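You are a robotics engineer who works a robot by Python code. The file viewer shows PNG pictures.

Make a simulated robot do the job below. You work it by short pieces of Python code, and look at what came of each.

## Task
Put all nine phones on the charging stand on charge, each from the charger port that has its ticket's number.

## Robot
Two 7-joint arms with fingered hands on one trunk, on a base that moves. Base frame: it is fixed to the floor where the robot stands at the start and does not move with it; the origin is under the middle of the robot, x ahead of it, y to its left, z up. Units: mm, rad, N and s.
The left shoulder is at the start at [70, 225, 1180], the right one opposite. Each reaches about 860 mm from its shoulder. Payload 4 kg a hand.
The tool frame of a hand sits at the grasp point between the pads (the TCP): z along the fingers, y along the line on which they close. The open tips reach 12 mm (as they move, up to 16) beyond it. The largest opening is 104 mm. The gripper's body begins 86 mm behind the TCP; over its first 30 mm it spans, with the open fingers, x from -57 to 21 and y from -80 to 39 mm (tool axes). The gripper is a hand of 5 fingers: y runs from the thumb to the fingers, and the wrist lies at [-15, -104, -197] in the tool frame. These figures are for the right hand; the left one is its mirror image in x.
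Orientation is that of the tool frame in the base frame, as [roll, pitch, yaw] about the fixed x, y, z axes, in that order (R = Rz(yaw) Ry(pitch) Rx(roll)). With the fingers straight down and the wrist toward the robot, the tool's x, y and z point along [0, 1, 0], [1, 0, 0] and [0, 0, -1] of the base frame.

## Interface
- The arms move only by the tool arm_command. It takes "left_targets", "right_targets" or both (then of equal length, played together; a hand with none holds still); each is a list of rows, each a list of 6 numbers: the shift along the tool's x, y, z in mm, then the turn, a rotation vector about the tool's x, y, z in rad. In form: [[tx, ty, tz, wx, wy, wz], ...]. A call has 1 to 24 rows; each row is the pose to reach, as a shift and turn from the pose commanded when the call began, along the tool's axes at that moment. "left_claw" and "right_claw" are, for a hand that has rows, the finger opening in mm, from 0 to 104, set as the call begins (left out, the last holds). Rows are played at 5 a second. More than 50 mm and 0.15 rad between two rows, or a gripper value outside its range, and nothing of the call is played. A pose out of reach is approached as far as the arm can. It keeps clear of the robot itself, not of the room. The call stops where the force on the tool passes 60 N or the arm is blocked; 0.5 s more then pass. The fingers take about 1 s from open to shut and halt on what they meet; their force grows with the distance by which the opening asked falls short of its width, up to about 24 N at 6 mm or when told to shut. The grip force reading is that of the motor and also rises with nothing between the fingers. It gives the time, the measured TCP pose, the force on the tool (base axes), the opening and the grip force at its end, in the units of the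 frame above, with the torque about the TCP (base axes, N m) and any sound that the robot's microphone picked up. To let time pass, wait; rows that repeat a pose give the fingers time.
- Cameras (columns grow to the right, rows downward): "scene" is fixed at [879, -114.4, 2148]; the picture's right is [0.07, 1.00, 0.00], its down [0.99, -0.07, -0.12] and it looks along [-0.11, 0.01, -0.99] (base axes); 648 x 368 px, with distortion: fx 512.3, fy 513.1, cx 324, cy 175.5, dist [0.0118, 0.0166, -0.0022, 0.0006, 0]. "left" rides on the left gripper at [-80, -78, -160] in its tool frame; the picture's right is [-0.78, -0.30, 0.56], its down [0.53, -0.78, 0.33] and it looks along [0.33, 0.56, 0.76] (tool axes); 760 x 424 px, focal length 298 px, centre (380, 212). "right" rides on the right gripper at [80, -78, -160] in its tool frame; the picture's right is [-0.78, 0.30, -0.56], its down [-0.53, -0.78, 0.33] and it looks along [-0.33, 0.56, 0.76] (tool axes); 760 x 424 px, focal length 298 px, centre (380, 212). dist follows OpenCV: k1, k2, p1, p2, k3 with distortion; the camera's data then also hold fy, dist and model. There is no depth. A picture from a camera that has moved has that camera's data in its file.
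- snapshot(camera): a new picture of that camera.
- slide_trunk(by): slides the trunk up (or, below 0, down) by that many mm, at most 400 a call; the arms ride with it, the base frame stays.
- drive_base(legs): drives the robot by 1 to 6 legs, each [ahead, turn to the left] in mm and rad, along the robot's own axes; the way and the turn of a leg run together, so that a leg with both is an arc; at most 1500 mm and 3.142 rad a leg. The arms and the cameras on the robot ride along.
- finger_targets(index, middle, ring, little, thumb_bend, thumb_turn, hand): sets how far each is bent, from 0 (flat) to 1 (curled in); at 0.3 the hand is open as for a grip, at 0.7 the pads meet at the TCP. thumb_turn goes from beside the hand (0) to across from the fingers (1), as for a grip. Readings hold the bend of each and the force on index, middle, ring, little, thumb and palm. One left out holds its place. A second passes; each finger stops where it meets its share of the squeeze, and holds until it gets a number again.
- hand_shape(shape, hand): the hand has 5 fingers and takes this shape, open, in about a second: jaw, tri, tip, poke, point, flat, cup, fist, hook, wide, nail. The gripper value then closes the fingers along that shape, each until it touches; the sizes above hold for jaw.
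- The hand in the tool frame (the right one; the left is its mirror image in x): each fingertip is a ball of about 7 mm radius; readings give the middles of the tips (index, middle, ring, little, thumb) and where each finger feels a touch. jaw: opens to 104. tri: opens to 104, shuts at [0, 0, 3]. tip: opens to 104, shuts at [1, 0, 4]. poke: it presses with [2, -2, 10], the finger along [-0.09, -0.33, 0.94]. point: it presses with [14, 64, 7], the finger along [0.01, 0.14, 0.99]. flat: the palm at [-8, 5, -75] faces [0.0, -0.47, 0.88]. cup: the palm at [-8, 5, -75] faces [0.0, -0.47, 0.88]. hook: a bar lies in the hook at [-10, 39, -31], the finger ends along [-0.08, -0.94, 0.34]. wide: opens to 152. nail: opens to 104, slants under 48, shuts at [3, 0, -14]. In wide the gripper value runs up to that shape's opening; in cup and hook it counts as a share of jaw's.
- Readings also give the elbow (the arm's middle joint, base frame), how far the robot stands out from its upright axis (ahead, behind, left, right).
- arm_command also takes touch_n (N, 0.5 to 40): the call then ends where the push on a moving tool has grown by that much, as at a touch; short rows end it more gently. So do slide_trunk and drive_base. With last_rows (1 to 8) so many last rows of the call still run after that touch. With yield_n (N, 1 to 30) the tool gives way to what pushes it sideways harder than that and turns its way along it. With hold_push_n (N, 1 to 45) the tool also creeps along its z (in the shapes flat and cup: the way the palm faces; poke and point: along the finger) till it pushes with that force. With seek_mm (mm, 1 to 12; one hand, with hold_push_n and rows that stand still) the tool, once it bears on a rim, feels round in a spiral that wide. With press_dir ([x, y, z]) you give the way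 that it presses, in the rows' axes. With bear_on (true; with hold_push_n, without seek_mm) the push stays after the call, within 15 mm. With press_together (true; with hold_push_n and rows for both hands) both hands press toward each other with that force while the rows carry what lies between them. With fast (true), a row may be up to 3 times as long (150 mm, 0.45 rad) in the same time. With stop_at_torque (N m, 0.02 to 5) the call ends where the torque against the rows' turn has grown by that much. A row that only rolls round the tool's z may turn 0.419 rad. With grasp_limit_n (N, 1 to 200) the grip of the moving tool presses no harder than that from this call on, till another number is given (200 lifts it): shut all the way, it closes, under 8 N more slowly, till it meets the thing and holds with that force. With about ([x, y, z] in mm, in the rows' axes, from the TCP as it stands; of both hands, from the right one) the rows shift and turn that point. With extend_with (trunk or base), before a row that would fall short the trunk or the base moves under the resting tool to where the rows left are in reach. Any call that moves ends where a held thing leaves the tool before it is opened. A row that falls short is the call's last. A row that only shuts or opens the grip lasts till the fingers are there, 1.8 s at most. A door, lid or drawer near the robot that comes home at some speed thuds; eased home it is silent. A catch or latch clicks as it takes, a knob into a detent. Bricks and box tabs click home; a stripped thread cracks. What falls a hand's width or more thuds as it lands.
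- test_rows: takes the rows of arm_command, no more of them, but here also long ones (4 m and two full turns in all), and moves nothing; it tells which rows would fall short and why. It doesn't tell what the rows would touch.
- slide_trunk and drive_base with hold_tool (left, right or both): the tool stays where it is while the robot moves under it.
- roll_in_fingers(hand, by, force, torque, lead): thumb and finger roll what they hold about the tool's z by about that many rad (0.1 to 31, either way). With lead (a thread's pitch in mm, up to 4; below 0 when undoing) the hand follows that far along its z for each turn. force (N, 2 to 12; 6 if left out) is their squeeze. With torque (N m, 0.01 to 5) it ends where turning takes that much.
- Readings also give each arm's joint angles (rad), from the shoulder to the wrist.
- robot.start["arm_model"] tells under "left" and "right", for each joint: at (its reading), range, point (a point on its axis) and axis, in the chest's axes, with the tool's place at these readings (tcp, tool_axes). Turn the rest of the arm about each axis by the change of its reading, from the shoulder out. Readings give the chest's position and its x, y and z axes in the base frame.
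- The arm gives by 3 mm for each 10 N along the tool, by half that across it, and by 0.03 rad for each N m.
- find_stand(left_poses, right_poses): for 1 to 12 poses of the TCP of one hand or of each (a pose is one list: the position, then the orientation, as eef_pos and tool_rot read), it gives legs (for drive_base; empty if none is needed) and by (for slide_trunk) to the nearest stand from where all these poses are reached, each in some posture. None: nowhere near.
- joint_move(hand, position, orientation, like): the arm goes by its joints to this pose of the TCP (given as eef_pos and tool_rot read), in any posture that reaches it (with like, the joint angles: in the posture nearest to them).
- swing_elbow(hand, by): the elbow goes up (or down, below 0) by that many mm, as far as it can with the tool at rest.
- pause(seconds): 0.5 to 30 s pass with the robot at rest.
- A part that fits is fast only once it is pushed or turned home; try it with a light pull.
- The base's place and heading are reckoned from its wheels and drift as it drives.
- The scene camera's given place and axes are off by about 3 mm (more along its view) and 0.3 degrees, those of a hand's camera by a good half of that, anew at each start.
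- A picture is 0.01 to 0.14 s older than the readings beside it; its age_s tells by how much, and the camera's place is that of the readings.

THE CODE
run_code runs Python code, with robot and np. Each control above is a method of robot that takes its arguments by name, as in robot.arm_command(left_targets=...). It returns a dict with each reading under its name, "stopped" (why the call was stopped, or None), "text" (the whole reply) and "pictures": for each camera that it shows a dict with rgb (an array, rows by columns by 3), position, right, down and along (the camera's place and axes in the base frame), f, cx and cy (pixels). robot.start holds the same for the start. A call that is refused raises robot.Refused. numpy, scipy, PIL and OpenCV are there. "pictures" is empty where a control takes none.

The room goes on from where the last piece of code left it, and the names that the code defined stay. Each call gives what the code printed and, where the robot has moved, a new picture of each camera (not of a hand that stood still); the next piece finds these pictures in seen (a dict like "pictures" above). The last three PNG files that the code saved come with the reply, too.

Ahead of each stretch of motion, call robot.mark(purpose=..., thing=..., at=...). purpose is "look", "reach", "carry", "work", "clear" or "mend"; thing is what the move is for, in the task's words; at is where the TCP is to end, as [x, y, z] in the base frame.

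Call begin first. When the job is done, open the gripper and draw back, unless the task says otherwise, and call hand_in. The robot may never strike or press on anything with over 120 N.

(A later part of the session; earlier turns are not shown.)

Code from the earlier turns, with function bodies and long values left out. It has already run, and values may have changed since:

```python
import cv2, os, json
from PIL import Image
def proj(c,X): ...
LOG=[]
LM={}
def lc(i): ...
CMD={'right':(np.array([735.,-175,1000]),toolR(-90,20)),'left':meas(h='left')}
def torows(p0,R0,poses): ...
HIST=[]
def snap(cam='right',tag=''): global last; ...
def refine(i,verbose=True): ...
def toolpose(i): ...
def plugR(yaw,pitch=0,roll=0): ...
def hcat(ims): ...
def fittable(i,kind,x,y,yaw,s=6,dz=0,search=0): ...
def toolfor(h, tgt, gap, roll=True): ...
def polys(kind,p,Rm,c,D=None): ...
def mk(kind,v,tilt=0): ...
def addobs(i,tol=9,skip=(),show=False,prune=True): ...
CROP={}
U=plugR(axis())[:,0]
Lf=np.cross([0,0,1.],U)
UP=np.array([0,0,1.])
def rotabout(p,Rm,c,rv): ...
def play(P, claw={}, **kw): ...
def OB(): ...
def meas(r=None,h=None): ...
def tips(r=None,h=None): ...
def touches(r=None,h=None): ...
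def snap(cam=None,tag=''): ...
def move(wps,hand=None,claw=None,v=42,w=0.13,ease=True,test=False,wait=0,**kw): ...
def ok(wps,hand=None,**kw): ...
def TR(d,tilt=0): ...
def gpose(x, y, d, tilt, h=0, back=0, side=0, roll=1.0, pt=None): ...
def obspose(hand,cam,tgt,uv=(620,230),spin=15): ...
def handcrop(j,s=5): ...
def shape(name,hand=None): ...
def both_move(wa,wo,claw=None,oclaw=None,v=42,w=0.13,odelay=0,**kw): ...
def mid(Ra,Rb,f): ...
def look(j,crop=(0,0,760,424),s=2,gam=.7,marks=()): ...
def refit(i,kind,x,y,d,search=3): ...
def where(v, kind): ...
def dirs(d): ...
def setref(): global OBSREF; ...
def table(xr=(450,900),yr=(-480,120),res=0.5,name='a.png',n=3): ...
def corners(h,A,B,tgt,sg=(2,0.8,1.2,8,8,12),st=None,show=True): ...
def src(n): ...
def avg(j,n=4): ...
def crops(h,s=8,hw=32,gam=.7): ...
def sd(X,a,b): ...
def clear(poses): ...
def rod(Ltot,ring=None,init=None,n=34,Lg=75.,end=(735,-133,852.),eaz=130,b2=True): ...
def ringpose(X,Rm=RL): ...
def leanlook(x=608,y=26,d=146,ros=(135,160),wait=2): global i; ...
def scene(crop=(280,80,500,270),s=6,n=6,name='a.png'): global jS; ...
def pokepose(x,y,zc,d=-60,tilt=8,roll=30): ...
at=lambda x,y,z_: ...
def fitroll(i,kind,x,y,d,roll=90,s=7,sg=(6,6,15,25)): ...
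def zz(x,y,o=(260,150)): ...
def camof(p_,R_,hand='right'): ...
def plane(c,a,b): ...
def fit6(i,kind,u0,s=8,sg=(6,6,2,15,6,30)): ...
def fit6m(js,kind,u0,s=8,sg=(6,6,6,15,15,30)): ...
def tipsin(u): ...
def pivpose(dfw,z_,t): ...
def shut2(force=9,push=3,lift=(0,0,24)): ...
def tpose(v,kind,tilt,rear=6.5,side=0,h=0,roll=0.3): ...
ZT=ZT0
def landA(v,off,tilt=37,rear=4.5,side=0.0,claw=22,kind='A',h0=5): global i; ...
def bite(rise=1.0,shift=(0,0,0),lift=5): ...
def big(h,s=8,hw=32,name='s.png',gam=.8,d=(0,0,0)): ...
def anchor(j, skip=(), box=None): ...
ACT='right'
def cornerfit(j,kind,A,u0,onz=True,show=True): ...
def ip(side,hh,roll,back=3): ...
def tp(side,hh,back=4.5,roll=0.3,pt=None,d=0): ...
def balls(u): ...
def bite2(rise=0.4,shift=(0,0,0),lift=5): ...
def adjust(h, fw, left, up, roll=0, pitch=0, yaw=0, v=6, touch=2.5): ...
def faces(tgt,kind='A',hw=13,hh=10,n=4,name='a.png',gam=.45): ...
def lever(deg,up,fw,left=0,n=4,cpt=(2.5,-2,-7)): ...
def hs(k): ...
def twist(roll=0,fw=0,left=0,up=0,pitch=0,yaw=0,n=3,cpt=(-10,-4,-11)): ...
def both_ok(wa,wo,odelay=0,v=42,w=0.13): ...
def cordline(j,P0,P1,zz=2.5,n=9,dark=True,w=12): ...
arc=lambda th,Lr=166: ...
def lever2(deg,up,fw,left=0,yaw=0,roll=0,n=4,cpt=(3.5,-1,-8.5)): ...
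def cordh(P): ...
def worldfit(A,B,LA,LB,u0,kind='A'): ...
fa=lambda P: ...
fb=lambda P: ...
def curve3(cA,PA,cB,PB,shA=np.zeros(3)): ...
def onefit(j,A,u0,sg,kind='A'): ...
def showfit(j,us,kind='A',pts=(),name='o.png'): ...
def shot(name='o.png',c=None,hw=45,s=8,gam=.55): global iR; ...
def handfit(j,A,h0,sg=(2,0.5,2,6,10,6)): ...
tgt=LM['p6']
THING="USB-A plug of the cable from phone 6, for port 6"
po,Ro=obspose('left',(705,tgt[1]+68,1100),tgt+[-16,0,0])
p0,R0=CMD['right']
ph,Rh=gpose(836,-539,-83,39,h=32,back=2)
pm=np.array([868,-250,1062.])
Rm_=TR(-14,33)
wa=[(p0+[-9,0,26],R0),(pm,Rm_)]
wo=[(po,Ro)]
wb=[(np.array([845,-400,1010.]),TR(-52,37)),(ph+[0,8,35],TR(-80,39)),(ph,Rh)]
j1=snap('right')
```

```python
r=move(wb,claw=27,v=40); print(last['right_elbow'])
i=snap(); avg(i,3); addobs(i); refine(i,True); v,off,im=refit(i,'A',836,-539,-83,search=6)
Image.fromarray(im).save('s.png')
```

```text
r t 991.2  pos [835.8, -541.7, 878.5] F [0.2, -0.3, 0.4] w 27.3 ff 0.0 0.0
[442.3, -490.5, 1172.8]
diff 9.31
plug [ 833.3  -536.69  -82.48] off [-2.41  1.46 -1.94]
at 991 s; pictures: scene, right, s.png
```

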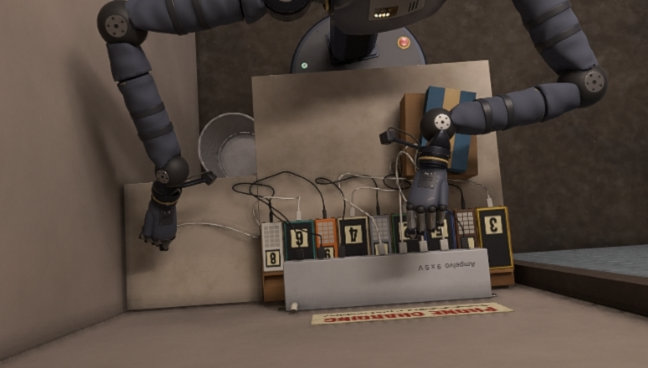

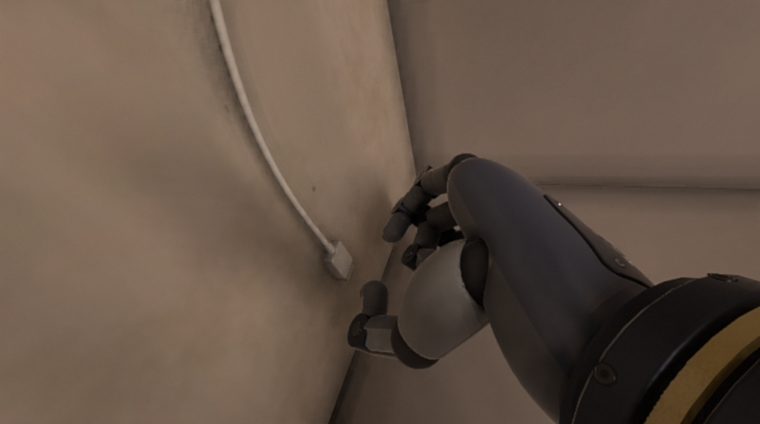

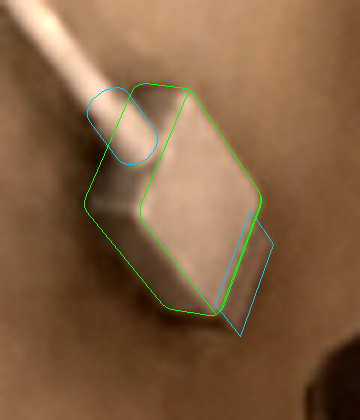

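```python
print(CMD['right'][0],meas()[0])
v,off=landA(v,off,tilt=39,rear=4.5,side=0,claw=22)
```

```text
[ 837.43 -543.69  879.01] [ 835.8 -541.7  878.5]
r t 992.6  pos [838.7, -542.0, 852.5] F [1.0, 1.4, 0.2] w 22.2 ff 0.0 0.1
plug [ 837.01 -537.49  -75.11] off [ 0.7   0.96 -0.79]
pads from rear, side, height [ 5.   0.8 11.9]
r t 993.8 stopped in row 3 touch pos [838.4, -541.3, 847.9] F [-0.2, -1.3, 0.7] w 22.3 ff 0.1 0.7
tips [  2.9  18.2 -13.4] [  2.4 -18.9 -15.1]
touch [(4, [8.2, -13.0, -7.8], [824, -532, 849])]
plug [ 834.96 -532.96  -79.03] off [-0.05  2.57  0.72]
pads from rear, side, height [7.6 0.4 8.3]
hand dir -83.3
at 994 s; pictures: scene, right, s.png
```

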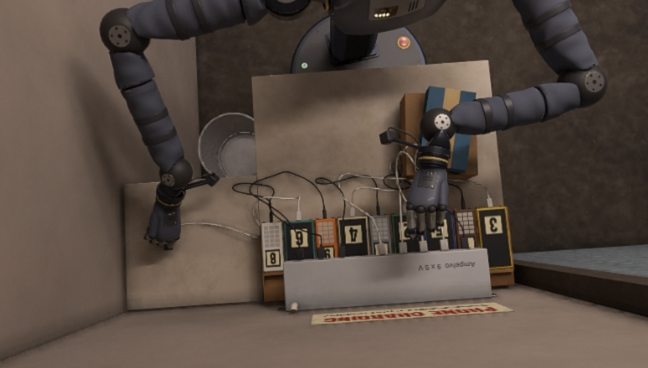

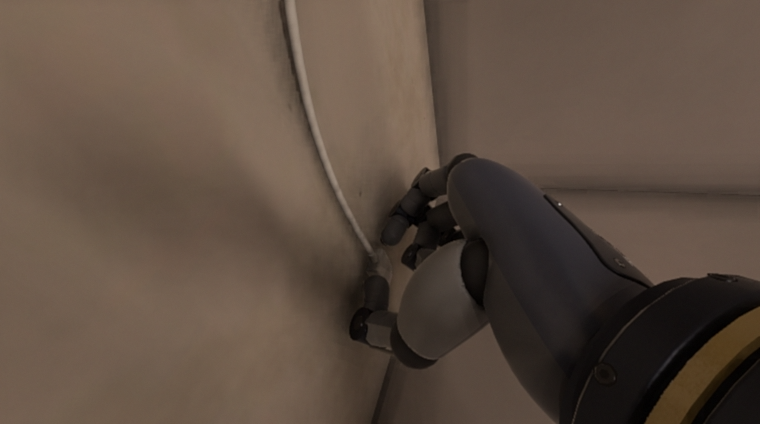

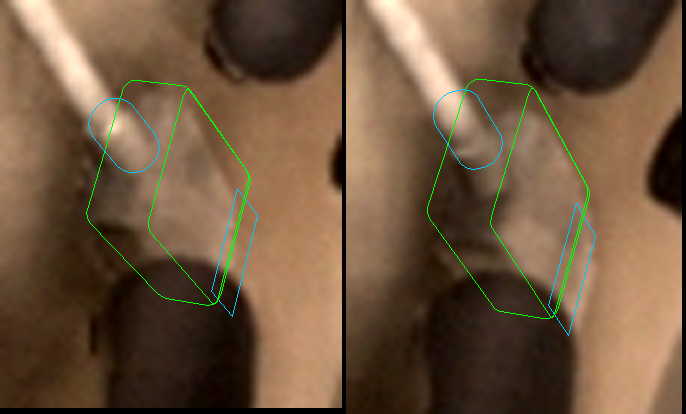

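```python
i=snap(); avg(i,10); addobs(i); refine(i,False)
crop=(350,225,415,305); a=LOG[i]['c']['rgb'][crop[1]:crop[3],crop[0]:crop[2]].astype(np.float32); a=cv2.resize(a,None,fx=9,fy=9,interpolation=cv2.INTER_CUBIC)
a=(255*np.clip((a-20)/(np.percentile(a,99)-20),0,1)).astype(np.uint8); CROP[i]=crop+(9,)
b=a.copy(); vv,im=fittable(i,'A',834.5,-536,-82.5,dz=-1,search=1.5); print(vv); where(vv,'A')
for n,q in polys('A',np.r_[vv[:2],ZT+2.8],plugR(vv[2]),lc(i)):
    if n in('bs','btop','b','m','mtop','s'): cv2.polylines(b,[((q-crop[:2]+.5)*9).round().astype(np.int32)],True,(0,255,0),1)
Image.fromarray(hcat([a,b])).save('o.png'); print(toolpose(i)[0],meas()[0],CMD['right'][0])
```

```text
diff 7.99
[ 835.34 -533.39  -80.77]
pads from rear, side, height [ 7.1 -0.1  8.3]
[ 836.39 -539.59  848.62] [ 838.4 -541.3  847.9] [ 836.44 -542.16  847.9 ]
at 994 s; pictures: o.png
```

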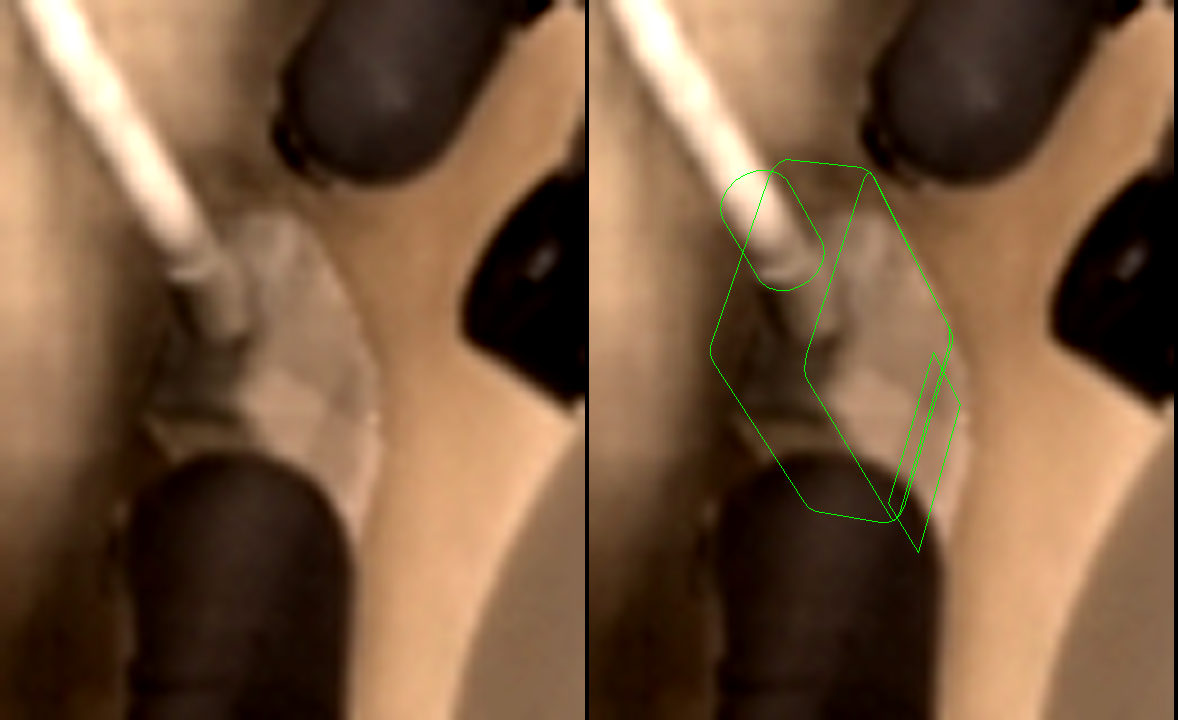

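```python
A_={'RL':(292,215),'RR':(243,402),'RRb':(150,410),'FL':(377,385),'S':(200,268,1.5)}
for dz in(0,-1):
    u=onefit(i,A_,[834,-538,ZT+3.8+dz,-82.5,0,0],[5,5,0.05,3,.1,.1]); e=where(np.r_[u[:2],u[3]],'A')
pv,Rv=toolpose(i); t=np.array(last['right_fingertips'])
_=showfit(i,[u],pts=[(pv+Rv@t[0],7,(255,0,0)),(pv+Rv@t[4],7,(255,0,0))])
print([ (r_['time'],r_['right_eef_pos']) for r_ in HIST[-3:]])
```

```text
fit [ 834.3 -537.5  853.5  -82.1   -0.    -0. ] res 2.0
pads from rear, side, height [3.2 1.4 8.3]
fit [ 835.7 -539.5  852.5  -82.1   -0.    -0. ] res 1.8
pads from rear, side, height [1.  0.3 8.3]
[(991.2, [835.8, -541.7, 878.5]), (992.6, [838.7, -542.0, 852.5]), (993.8, [838.4, -541.3, 847.9])]
at 994 s; pictures: o.png
```

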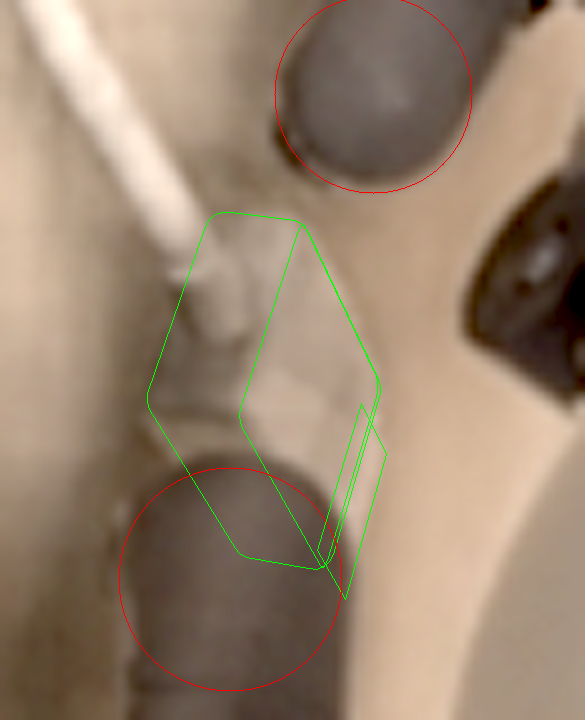

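```python
dv,lv=dirs(-82.3)
ic=bite2(0.3,shift=2.0*dv-1.0*lv)
```

```text
r t 994.6  pos [837.5, -544.3, 847.9] F [0.0, 0.1, 0.0] w 14.8 ff 2.1 1.9
r t 995.0  pos [837.2, -543.2, 848.5] F [-0.1, 0.0, 0.9] w 12.6 ff 2.7 2.8
tips [  3.2  12.2 -13.4] [  2.6 -15.3 -15.1]
touch [(0, [4.1, 8.6, -13.0], [844, -531, 856]), (4, [2.9, -8.6, -13.7], [827, -534, 857])]
r t 995.9  pos [837.3, -543.5, 848.9] F [0.6, -0.8, 2.6] w 11.6 ff 8.8 8.1
tips [  3.5  11.9 -13.8] [  2.3 -13.9 -14.4]
touch [(0, [2.2, 7.5, -9.4], [844, -535, 855]), (4, [-0.3, -8.8, -11.5], [828, -538, 858])]
r t 997.0  pos [836.0, -543.5, 852.9] F [0.6, 0.2, -0.4] w 10.7 ff 9.3 9.3
tips [  2.9  12.2 -12.5] [  2.3 -13.9 -14.4]
touch [(0, [1.9, 7.2, -10.5], [842, -535, 860]), (4, [1.3, -8.9, -9.7], [826, -538, 860])]
at 997 s; pictures: scene, right, t.png
```

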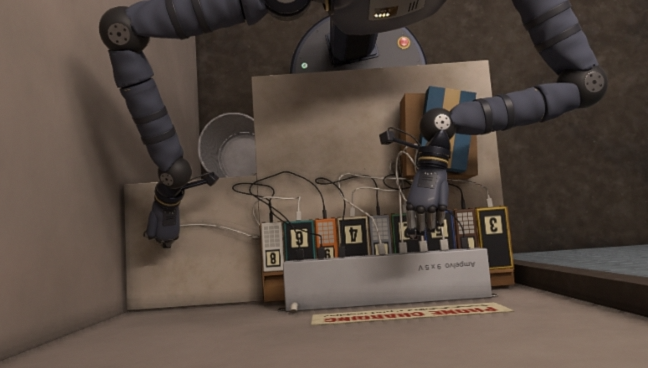

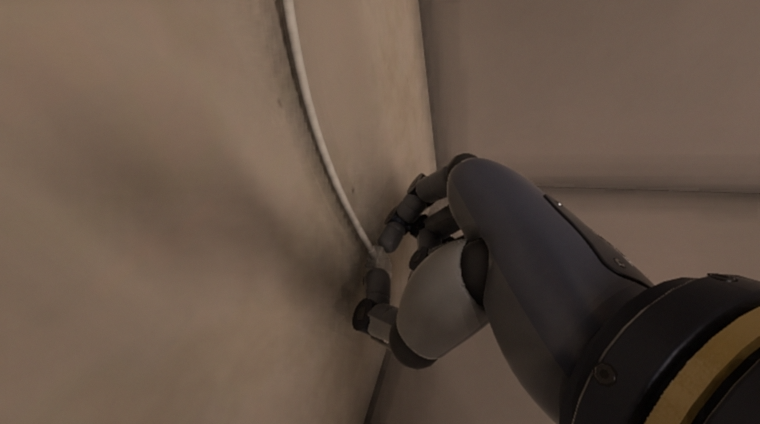

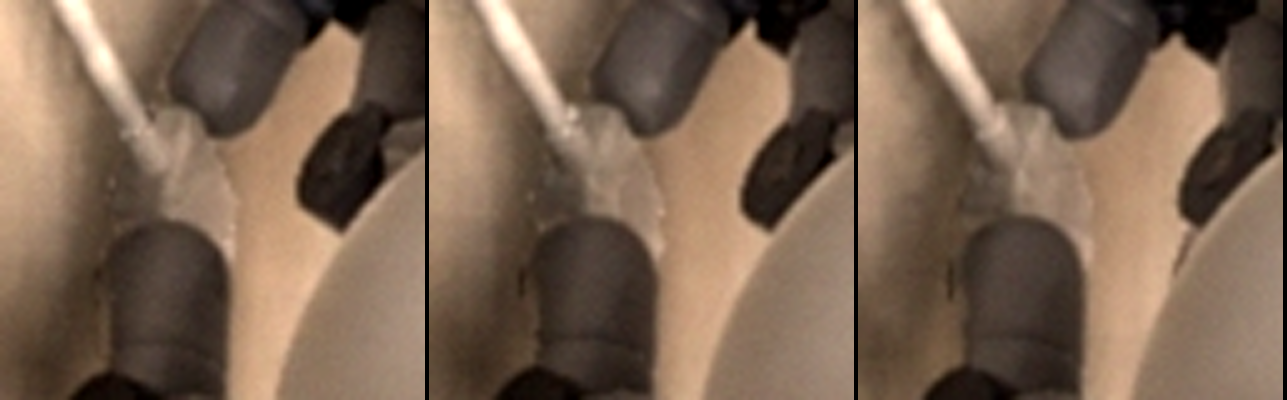

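```python
h=mk('A',[-1,-1,-4,0,3,0],39)
W=[(np.array([833,-532,895.]),TR(-81,43)),(np.array([822,-492,975.]),TR(-64,48)),(np.array([812,-415,1055.]),TR(-38,50)),(np.array([818,-305,1095.]),TR(-10,50)),(np.array([840,-185,1095.]),TR(10,48)),(np.array([866,-88,1052.]),TR(10,43))]
pf,Rf=toolfor(h,tgt,18); print(pf)
if ok(W+[(pf,Rf)]):
    r=move(W[:3],v=18,w=0.07); tips(); touches(); print(last['right_elbow'])
    j=snap(); avg(j,4); Image.fromarray(hcat([handcrop(ic),handcrop(j)])).save('t.png')
    scene(crop=(110,150,400,320),s=5,name='b.png')
```

```text
[896.79 -40.7  990.63]
r t 1000.3  pos [812.8, -413.3, 1056.9] F [-0.8, 1.0, 0.0] w 10.6 ff 8.5 8.3
tips [  2.9  12.2 -12.5] [  2.3 -13.9 -14.4]
touch [(0, [1.5, 7.0, -10.0], [810, -402, 1062]), (4, [1.0, -8.3, -9.6], [801, -415, 1062])]
[339.9, -486.1, 1225.7]
diff 0.96
at 1000 s; pictures: scene, right, t.png, b.png
```

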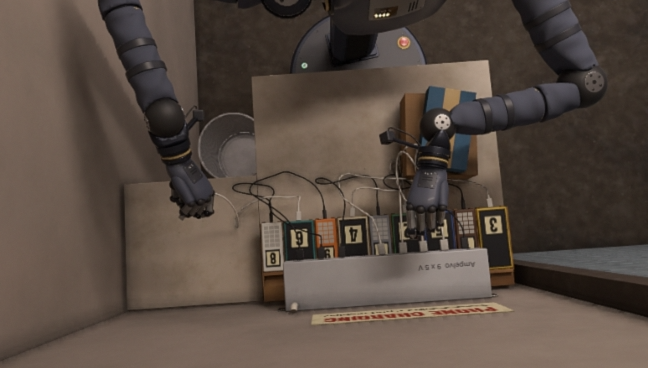

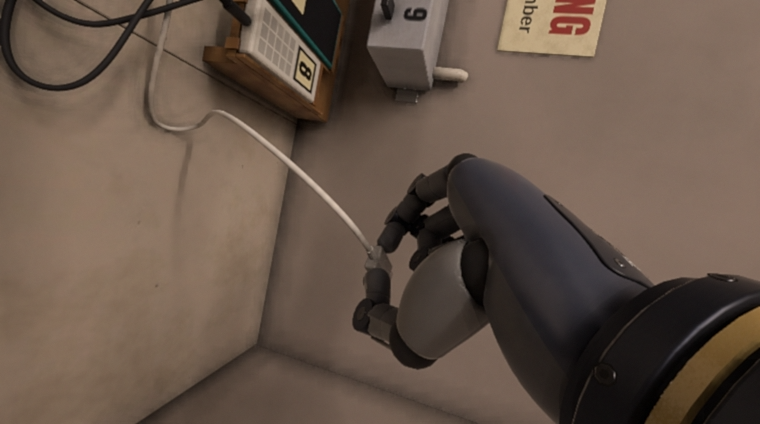

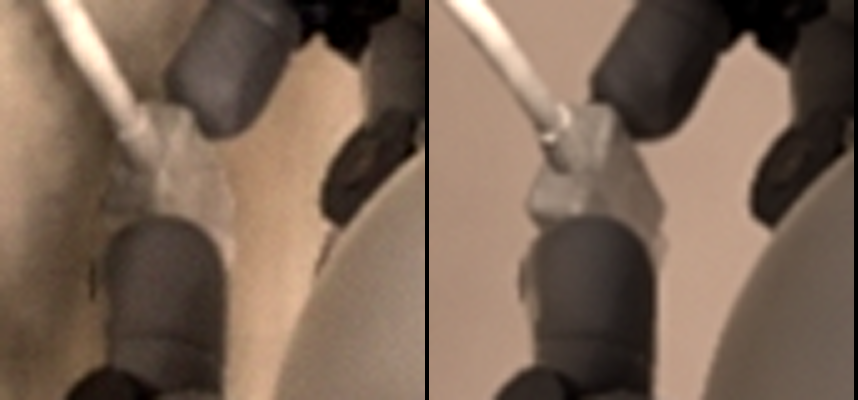

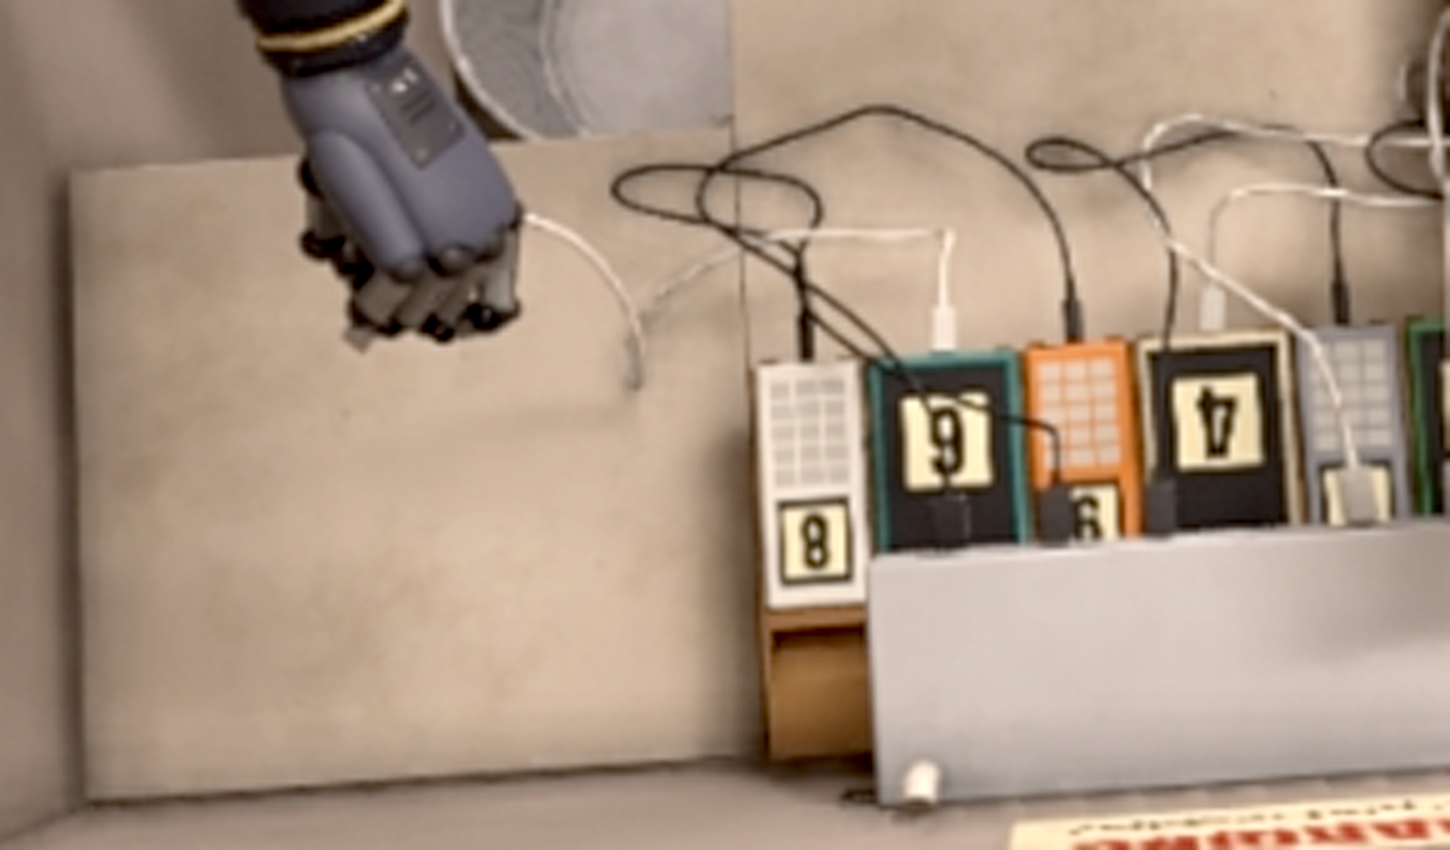

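```python
W2=[(np.array([815,-310,1125.]),TR(-12,53)),(np.array([838,-190,1130.]),TR(10,52)),(np.array([858,-110,1085.]),TR(14,47))]
if ok(W2+[(pf+[-12,-6,25],TR(4,41)),(pf,Rf)]):
    r=move(W2,v=18,w=0.07); tips(); touches(); print(last['right_elbow'])
    j=snap(); avg(j,4); Image.fromarray(hcat([handcrop(ic),handcrop(j)])).save('t.png')
    scene(crop=(170,150,420,300),s=6,name='b.png')
```

```text
r t 1004.9  pos [858.4, -109.5, 1085.3] F [-0.4, 0.7, 0.2] w 10.8 ff 8.2 8.2
tips [  2.9  12.2 -12.5] [  1.9 -14.1 -14.9]
touch [(0, [0.7, 7.0, -9.7], [849, -105, 1091]), (4, [0.7, -8.9, -10.5], [853, -120, 1092])]
[538.1, -457.5, 1157.5]
diff 0.83
at 1005 s; pictures: scene, right, t.png, b.png
```

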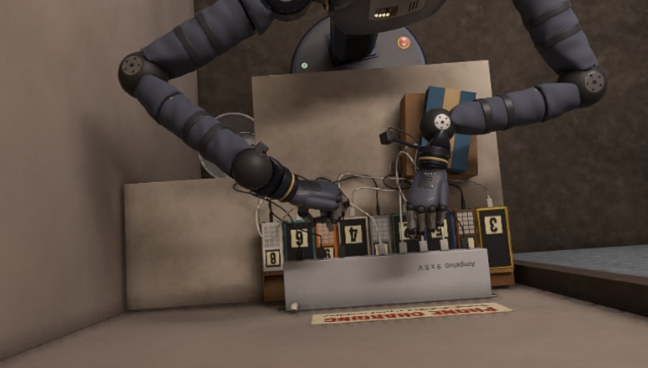

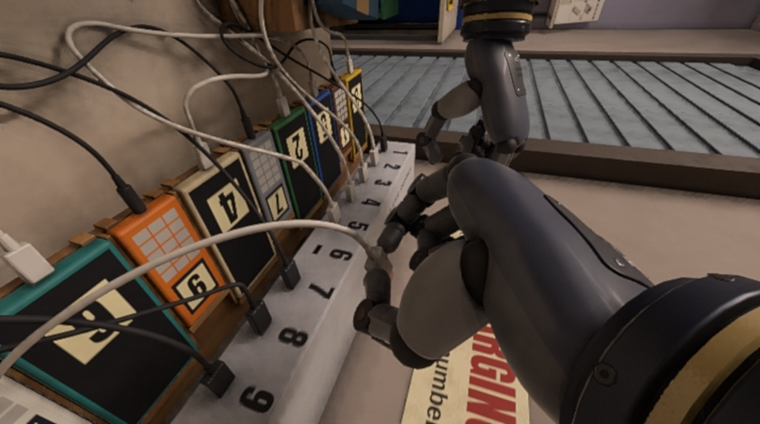

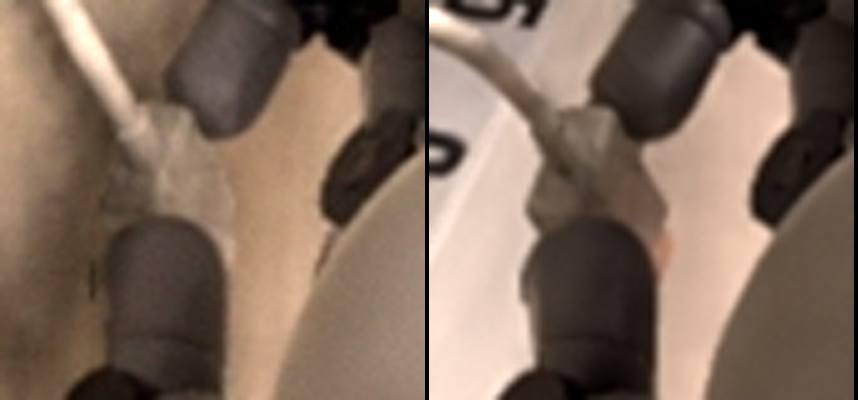

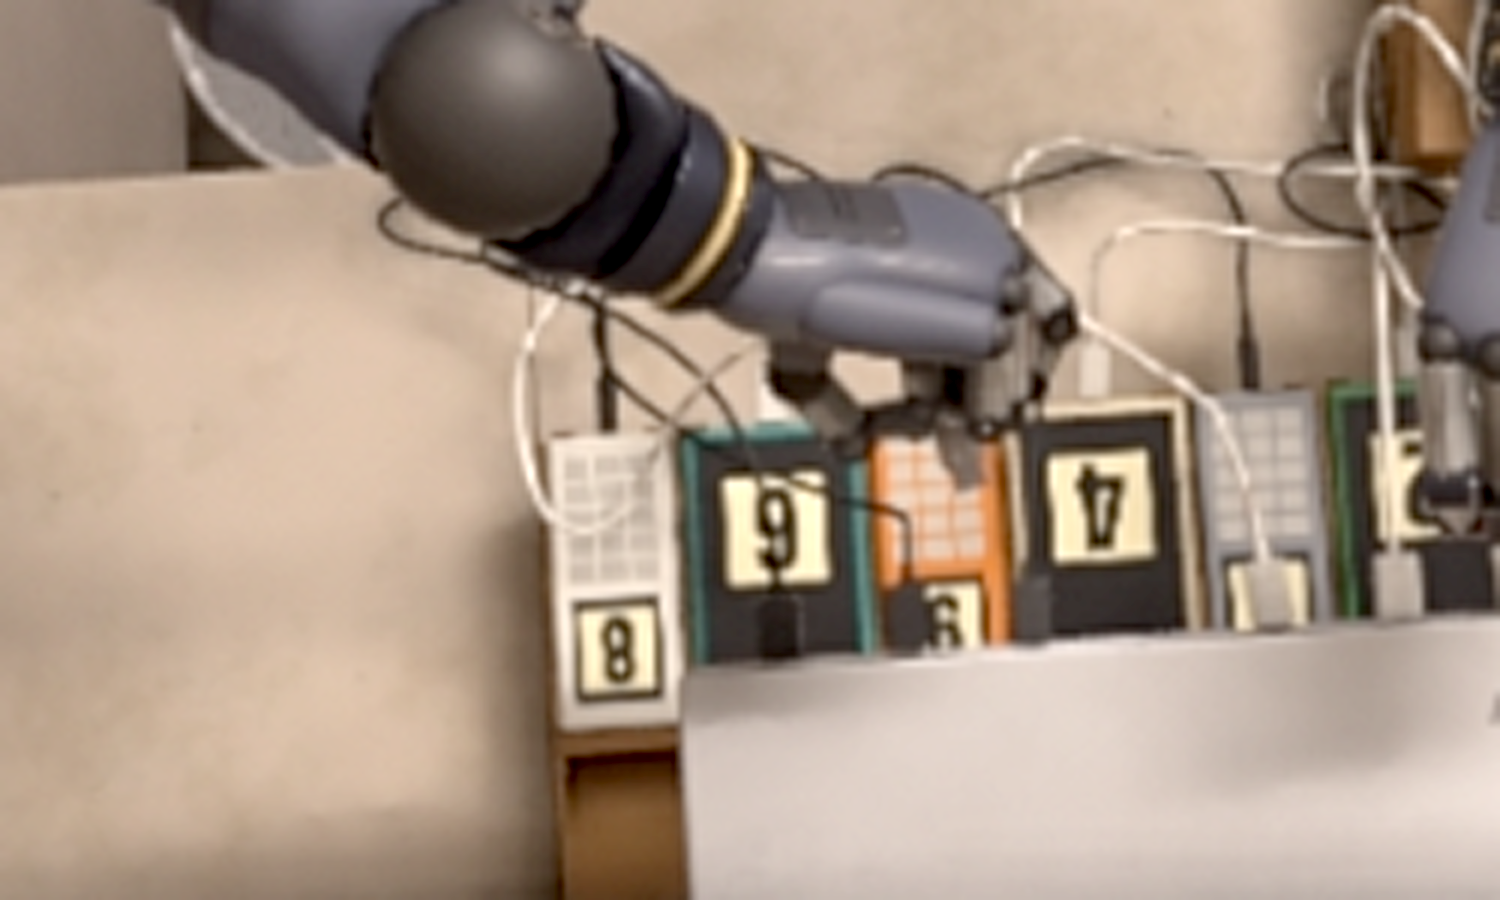

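```python
h=mk('A',[-1,-1,-4,0,6,0],39); pf,Rf=toolfor(h,tgt,17); print(pf)
r=move([(pf+[-14,-8,38],TR(6,41)),(pf,Rf)],v=14,w=0.06,touch_n=3); tips(); touches()
iR=snap(); iL=snap(OB()); addobs(iR); refine(iR,True); anchor(iL); big(h,gam=.8)
```

```text
[897.58 -40.7  990.55]
r t 1010.5  pos [898.6, -40.1, 990.7] F [0.3, -0.7, -0.6] w 10.8 ff 8.2 8.2
tips [  2.8  11.9 -14.2] [  1.9 -14.1 -14.9]
touch [(0, [1.1, 7.2, -8.9], [893, -33, 998]), (4, [0.8, -9.1, -9.4], [893, -49, 998])]
pic 1471 ['t2'] shift [ 0.4  1.2 -0.7] rot [ 0.3 -0.6 -0.1] rms 0.06
at 1011 s; pictures: scene, right, s.png
```

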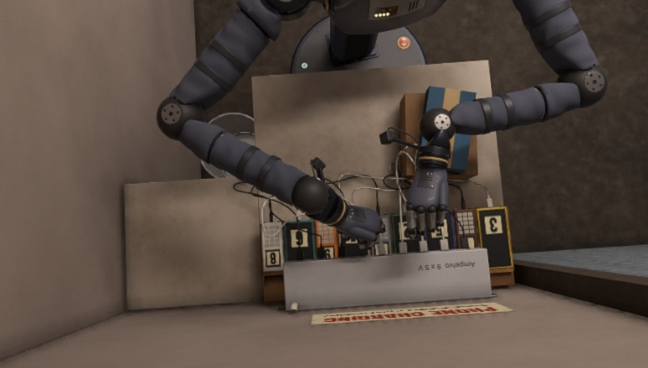

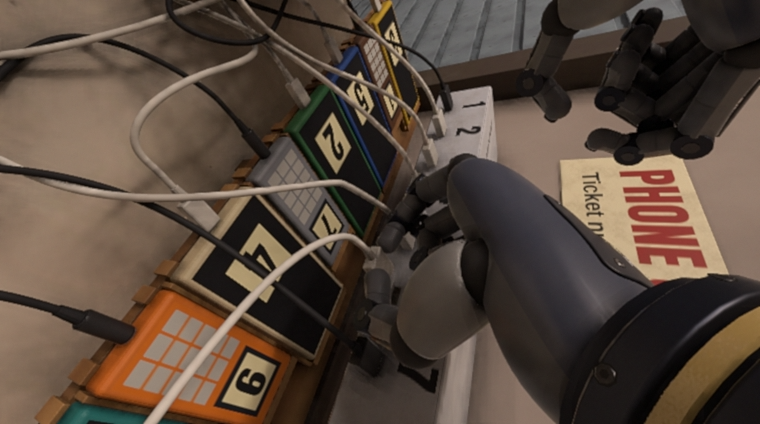

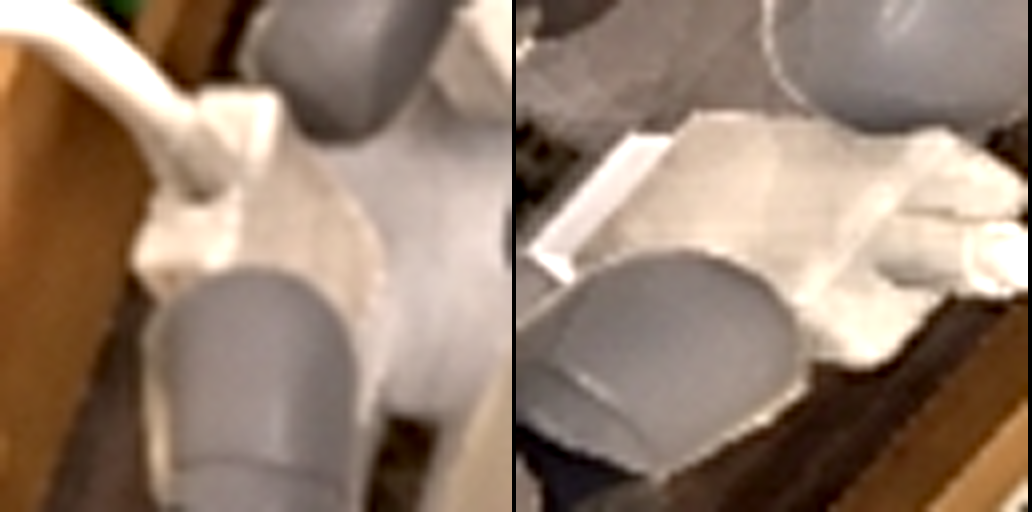

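```python
h2=corners(h,{'RL':(275,95),'RR':(225,262,1.5),'RRb':(135,258),'FL':(385,255),'RLb':(198,92,1.5)},{'RR':(935,130),'RL':(797,298,1.5),'RLb':(872,365),'FR':(697,113),'TR':(632,137),'TL':(532,252)},tgt)
print(toolpose(iR)[0],meas()[0],CMD['right'][0],LOG[iL].get('anch')); faces(tgt,'A',hw=16,hh=16)
```

```text
corners [-0.84 -0.6  -4.26 -0.92  6.94 -0.63] tool shift [ 1.38 -2.63 -0.02] tip [-17.96  -0.92   6.46] res 1.2
tip vs socket (in,left,up) [-13.3   0.5  -0.5] roll,pitch-up,yaw [-0.7  1.3 -0.9]
[901.61 -40.35 989.48] [898.6 -40.1 990.7] [897.58 -40.7  990.55] (6, array([-0.1,  0. , -0.1]))
at 1011 s; pictures: o.png, a.png
```

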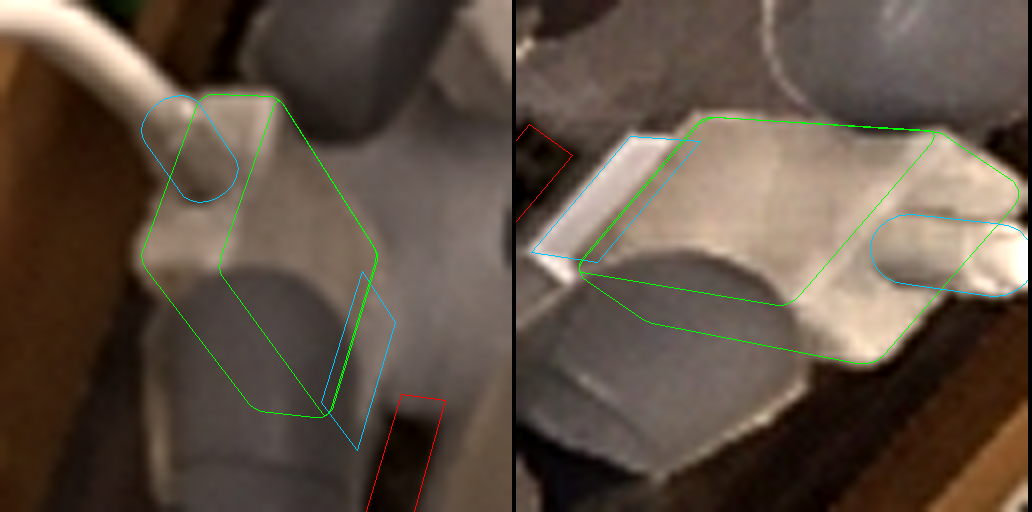

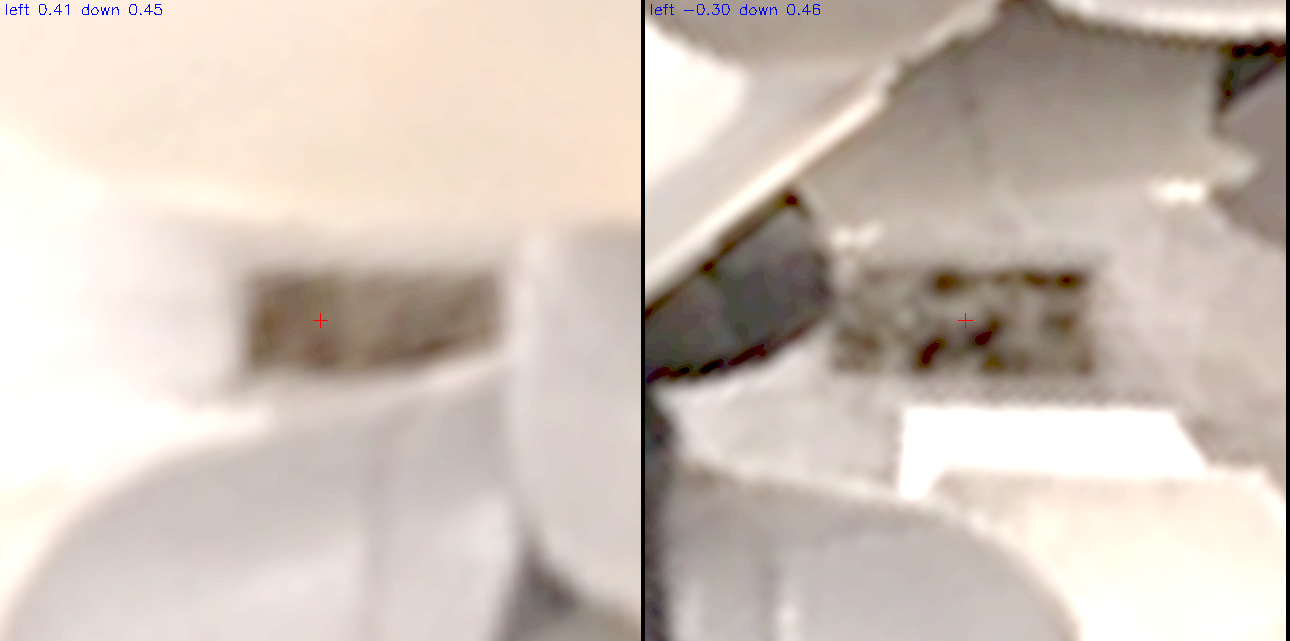

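```python
h=h2
r=adjust(h,11,-0.6,-0.2,roll=0.7,yaw=0.9,v=5,touch=2.5); touches()
iR=snap(); iL=snap(OB()); addobs(iR); refine(iR,False); anchor(iL); big(h,gam=.8); faces(tgt,'A')
```

```text
r t 1011.9  pos [908.5, -41.3, 991.1] F [0.0, -0.3, -0.4] w 10.7 ff 8.2 8.1
tips [  2.8  11.9 -14.2] [  1.9 -14.1 -14.9]
touch [(0, [0.5, 6.8, -9.2], [903, -35, 999]), (4, [0.9, -8.6, -8.3], [903, -50, 997])]
at 1015 s; pictures: scene, right, s.png, a.png
```

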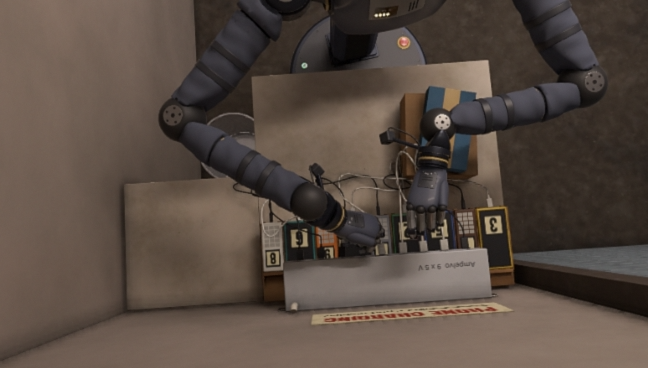

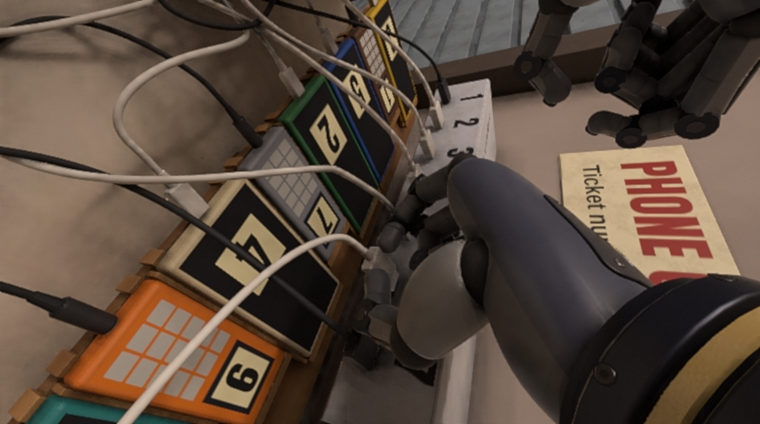

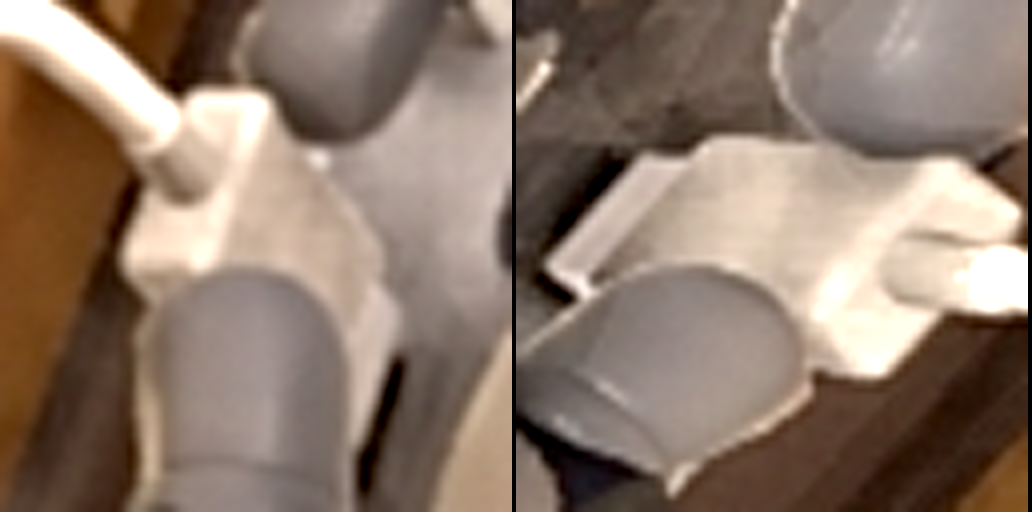

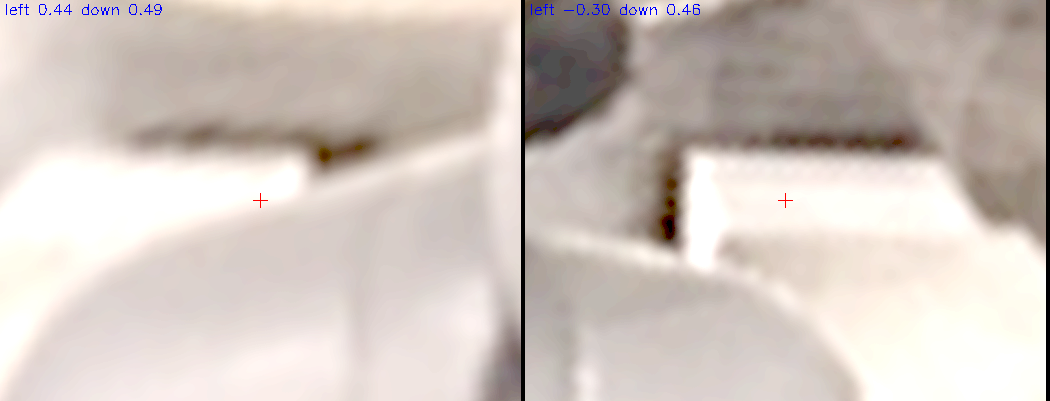

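```python
h2=corners(h,{'RL':(266,95),'RR':(212,262,1.5),'RRb':(124,256),'FL':(383,250),'RLb':(187,92,1.5),'TL':(400,322,1.5)},{'RR':(945,160),'RL':(808,315,1.5),'RLb':(878,378),'FR':(712,138),'TR':(643,156),'TL':(548,268)},tgt)
print(toolpose(iR)[0],meas()[0],CMD['right'][0],LOG[iL].get('anch'), 'tilt',np.degrees(np.arcsin(-meas()[1][2,0])))
```

```text
corners [-1.08 -0.31 -4.2  -0.62 10.12  0.03] tool shift [ 0.31 -1.71 -0.99] tip [-18.77  -0.52   5.55] res 0.9
tip vs socket (in,left,up) [-4.9 -0.1  1.1] roll,pitch-up,yaw [ 0.5  4.  -0.2]
[909.75 -41.44 989.97] [908.5 -41.3 991.1] [908.57 -41.61 990.36] (7, array([-0.,  0., -0.])) tilt 32.94507322002233
at 1015 s; pictures: o.png
```

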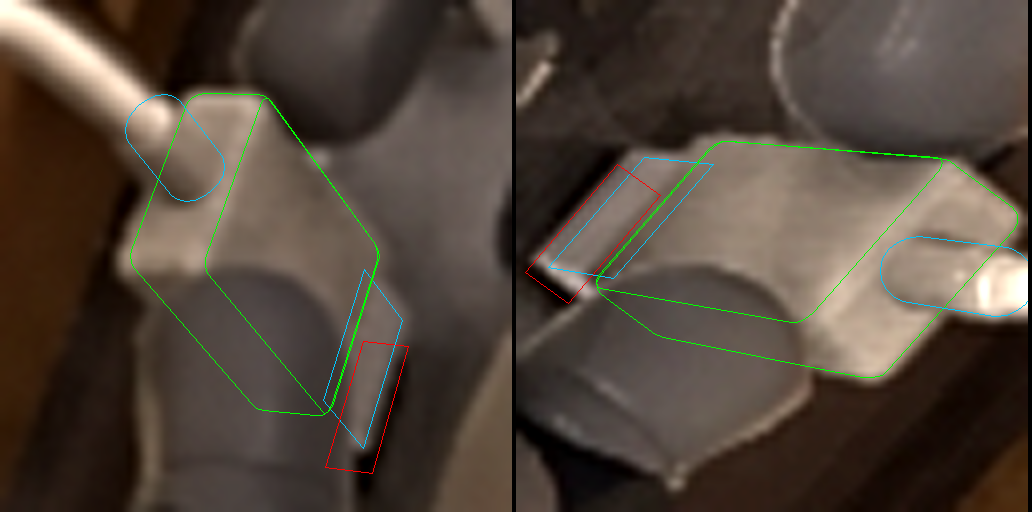

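```python
h=h2
r=adjust(h,5.0,-0.6,-3.0,pitch=-1.5,v=3,touch=2.0); touches()
iR=snap(); iL=snap(OB()); addobs(iR); refine(iR,False); anchor(iL); faces(tgt,'A',n=2)
```

```text
r t 1017.8  pos [913.1, -40.9, 988.0] F [-0.1, -0.5, -0.5] w 10.4 ff 8.4 8.8
tips [  3.4  12.4 -14.3] [  3.2 -15.6 -14.1]
touch [(0, [-0.1, 5.9, -9.4], [908, -35, 996]), (4, [-0.2, -9.8, -6.7], [910, -51, 994])]
at 1018 s; pictures: scene, right, a.png
```

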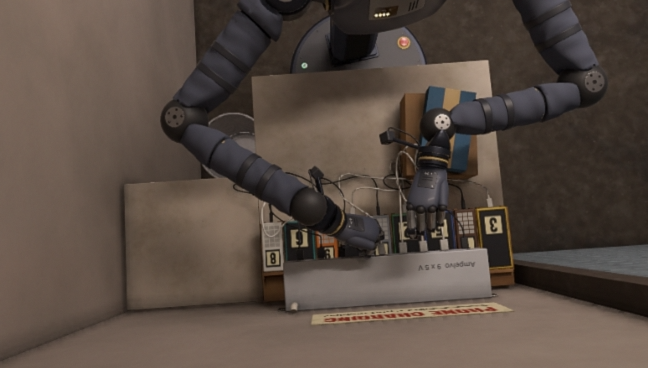

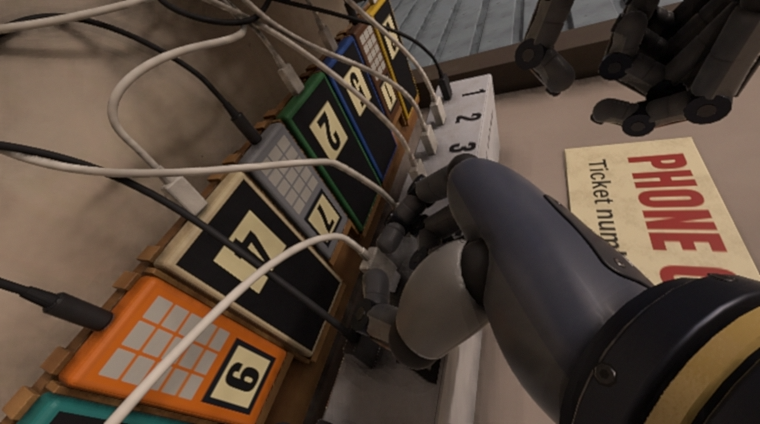

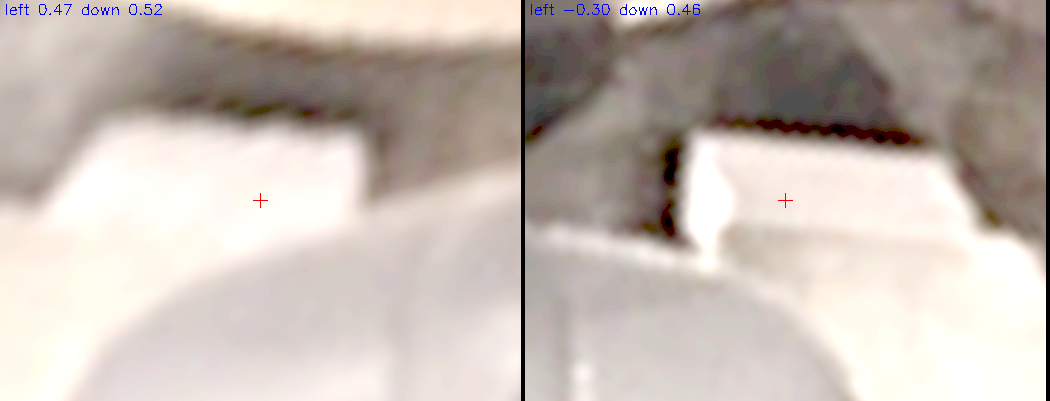

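```python
h=mk('A',[-1.1,-0.6,-4.2,-0.6,15,5],39)
robot.mark(purpose='work',thing="phone 6's USB-A plug into port 6",at=(meas()[0]+[11,0,0]).round(0).tolist())
p0,R0=CMD[ACT]; x0=meas()[0]; c=p0+R0@h['tip']; p1,R1=rotabout(p0,R0,c,np.radians(-5*U)); d=0.5*Lf-2.6*UP
P=[(p0+0.6*(p1+d-p0)+0.3*U,mid(R0,R1,.6)),(p1+d+0.8*U,R1)]+[(p1+d+f*U,R1) for f in(1.6,2.8,4,5.2,6.4,7.6)]
r=play({ACT:P},touch_n=3); tips(); touches(); print('in',(meas()[0]-x0).round(1))
iR=snap(); iL=snap(OB()); addobs(iR); refine(iR,False); anchor(iL); faces(tgt,'A',n=1)
Image.fromarray(hcat([look(j,tuple(np.r_[u_-32,u_+32]),8,gam=.7) for j in(iR,iL) for u_ in[proj(lc(j),tgt-17*U).round().astype(int)]])).save('s.png')
```

```text
r t 1020.0 stopped in row 6 touch pos [915.8, -41.4, 985.9] F [-1.1, -0.6, 0.3] w 10.1 ff 12.0 12.1
tips [  5.   11.9 -13.1] [  1.8 -13.3 -15.1]
touch [(0, [1.3, 6.5, -8.2], [910, -35, 992]), (4, [0.0, -8.8, -8.0], [912, -50, 993])]
in [ 2.7 -0.5 -2.1]
at 1020 s; pictures: scene, right, a.png, s.png
```

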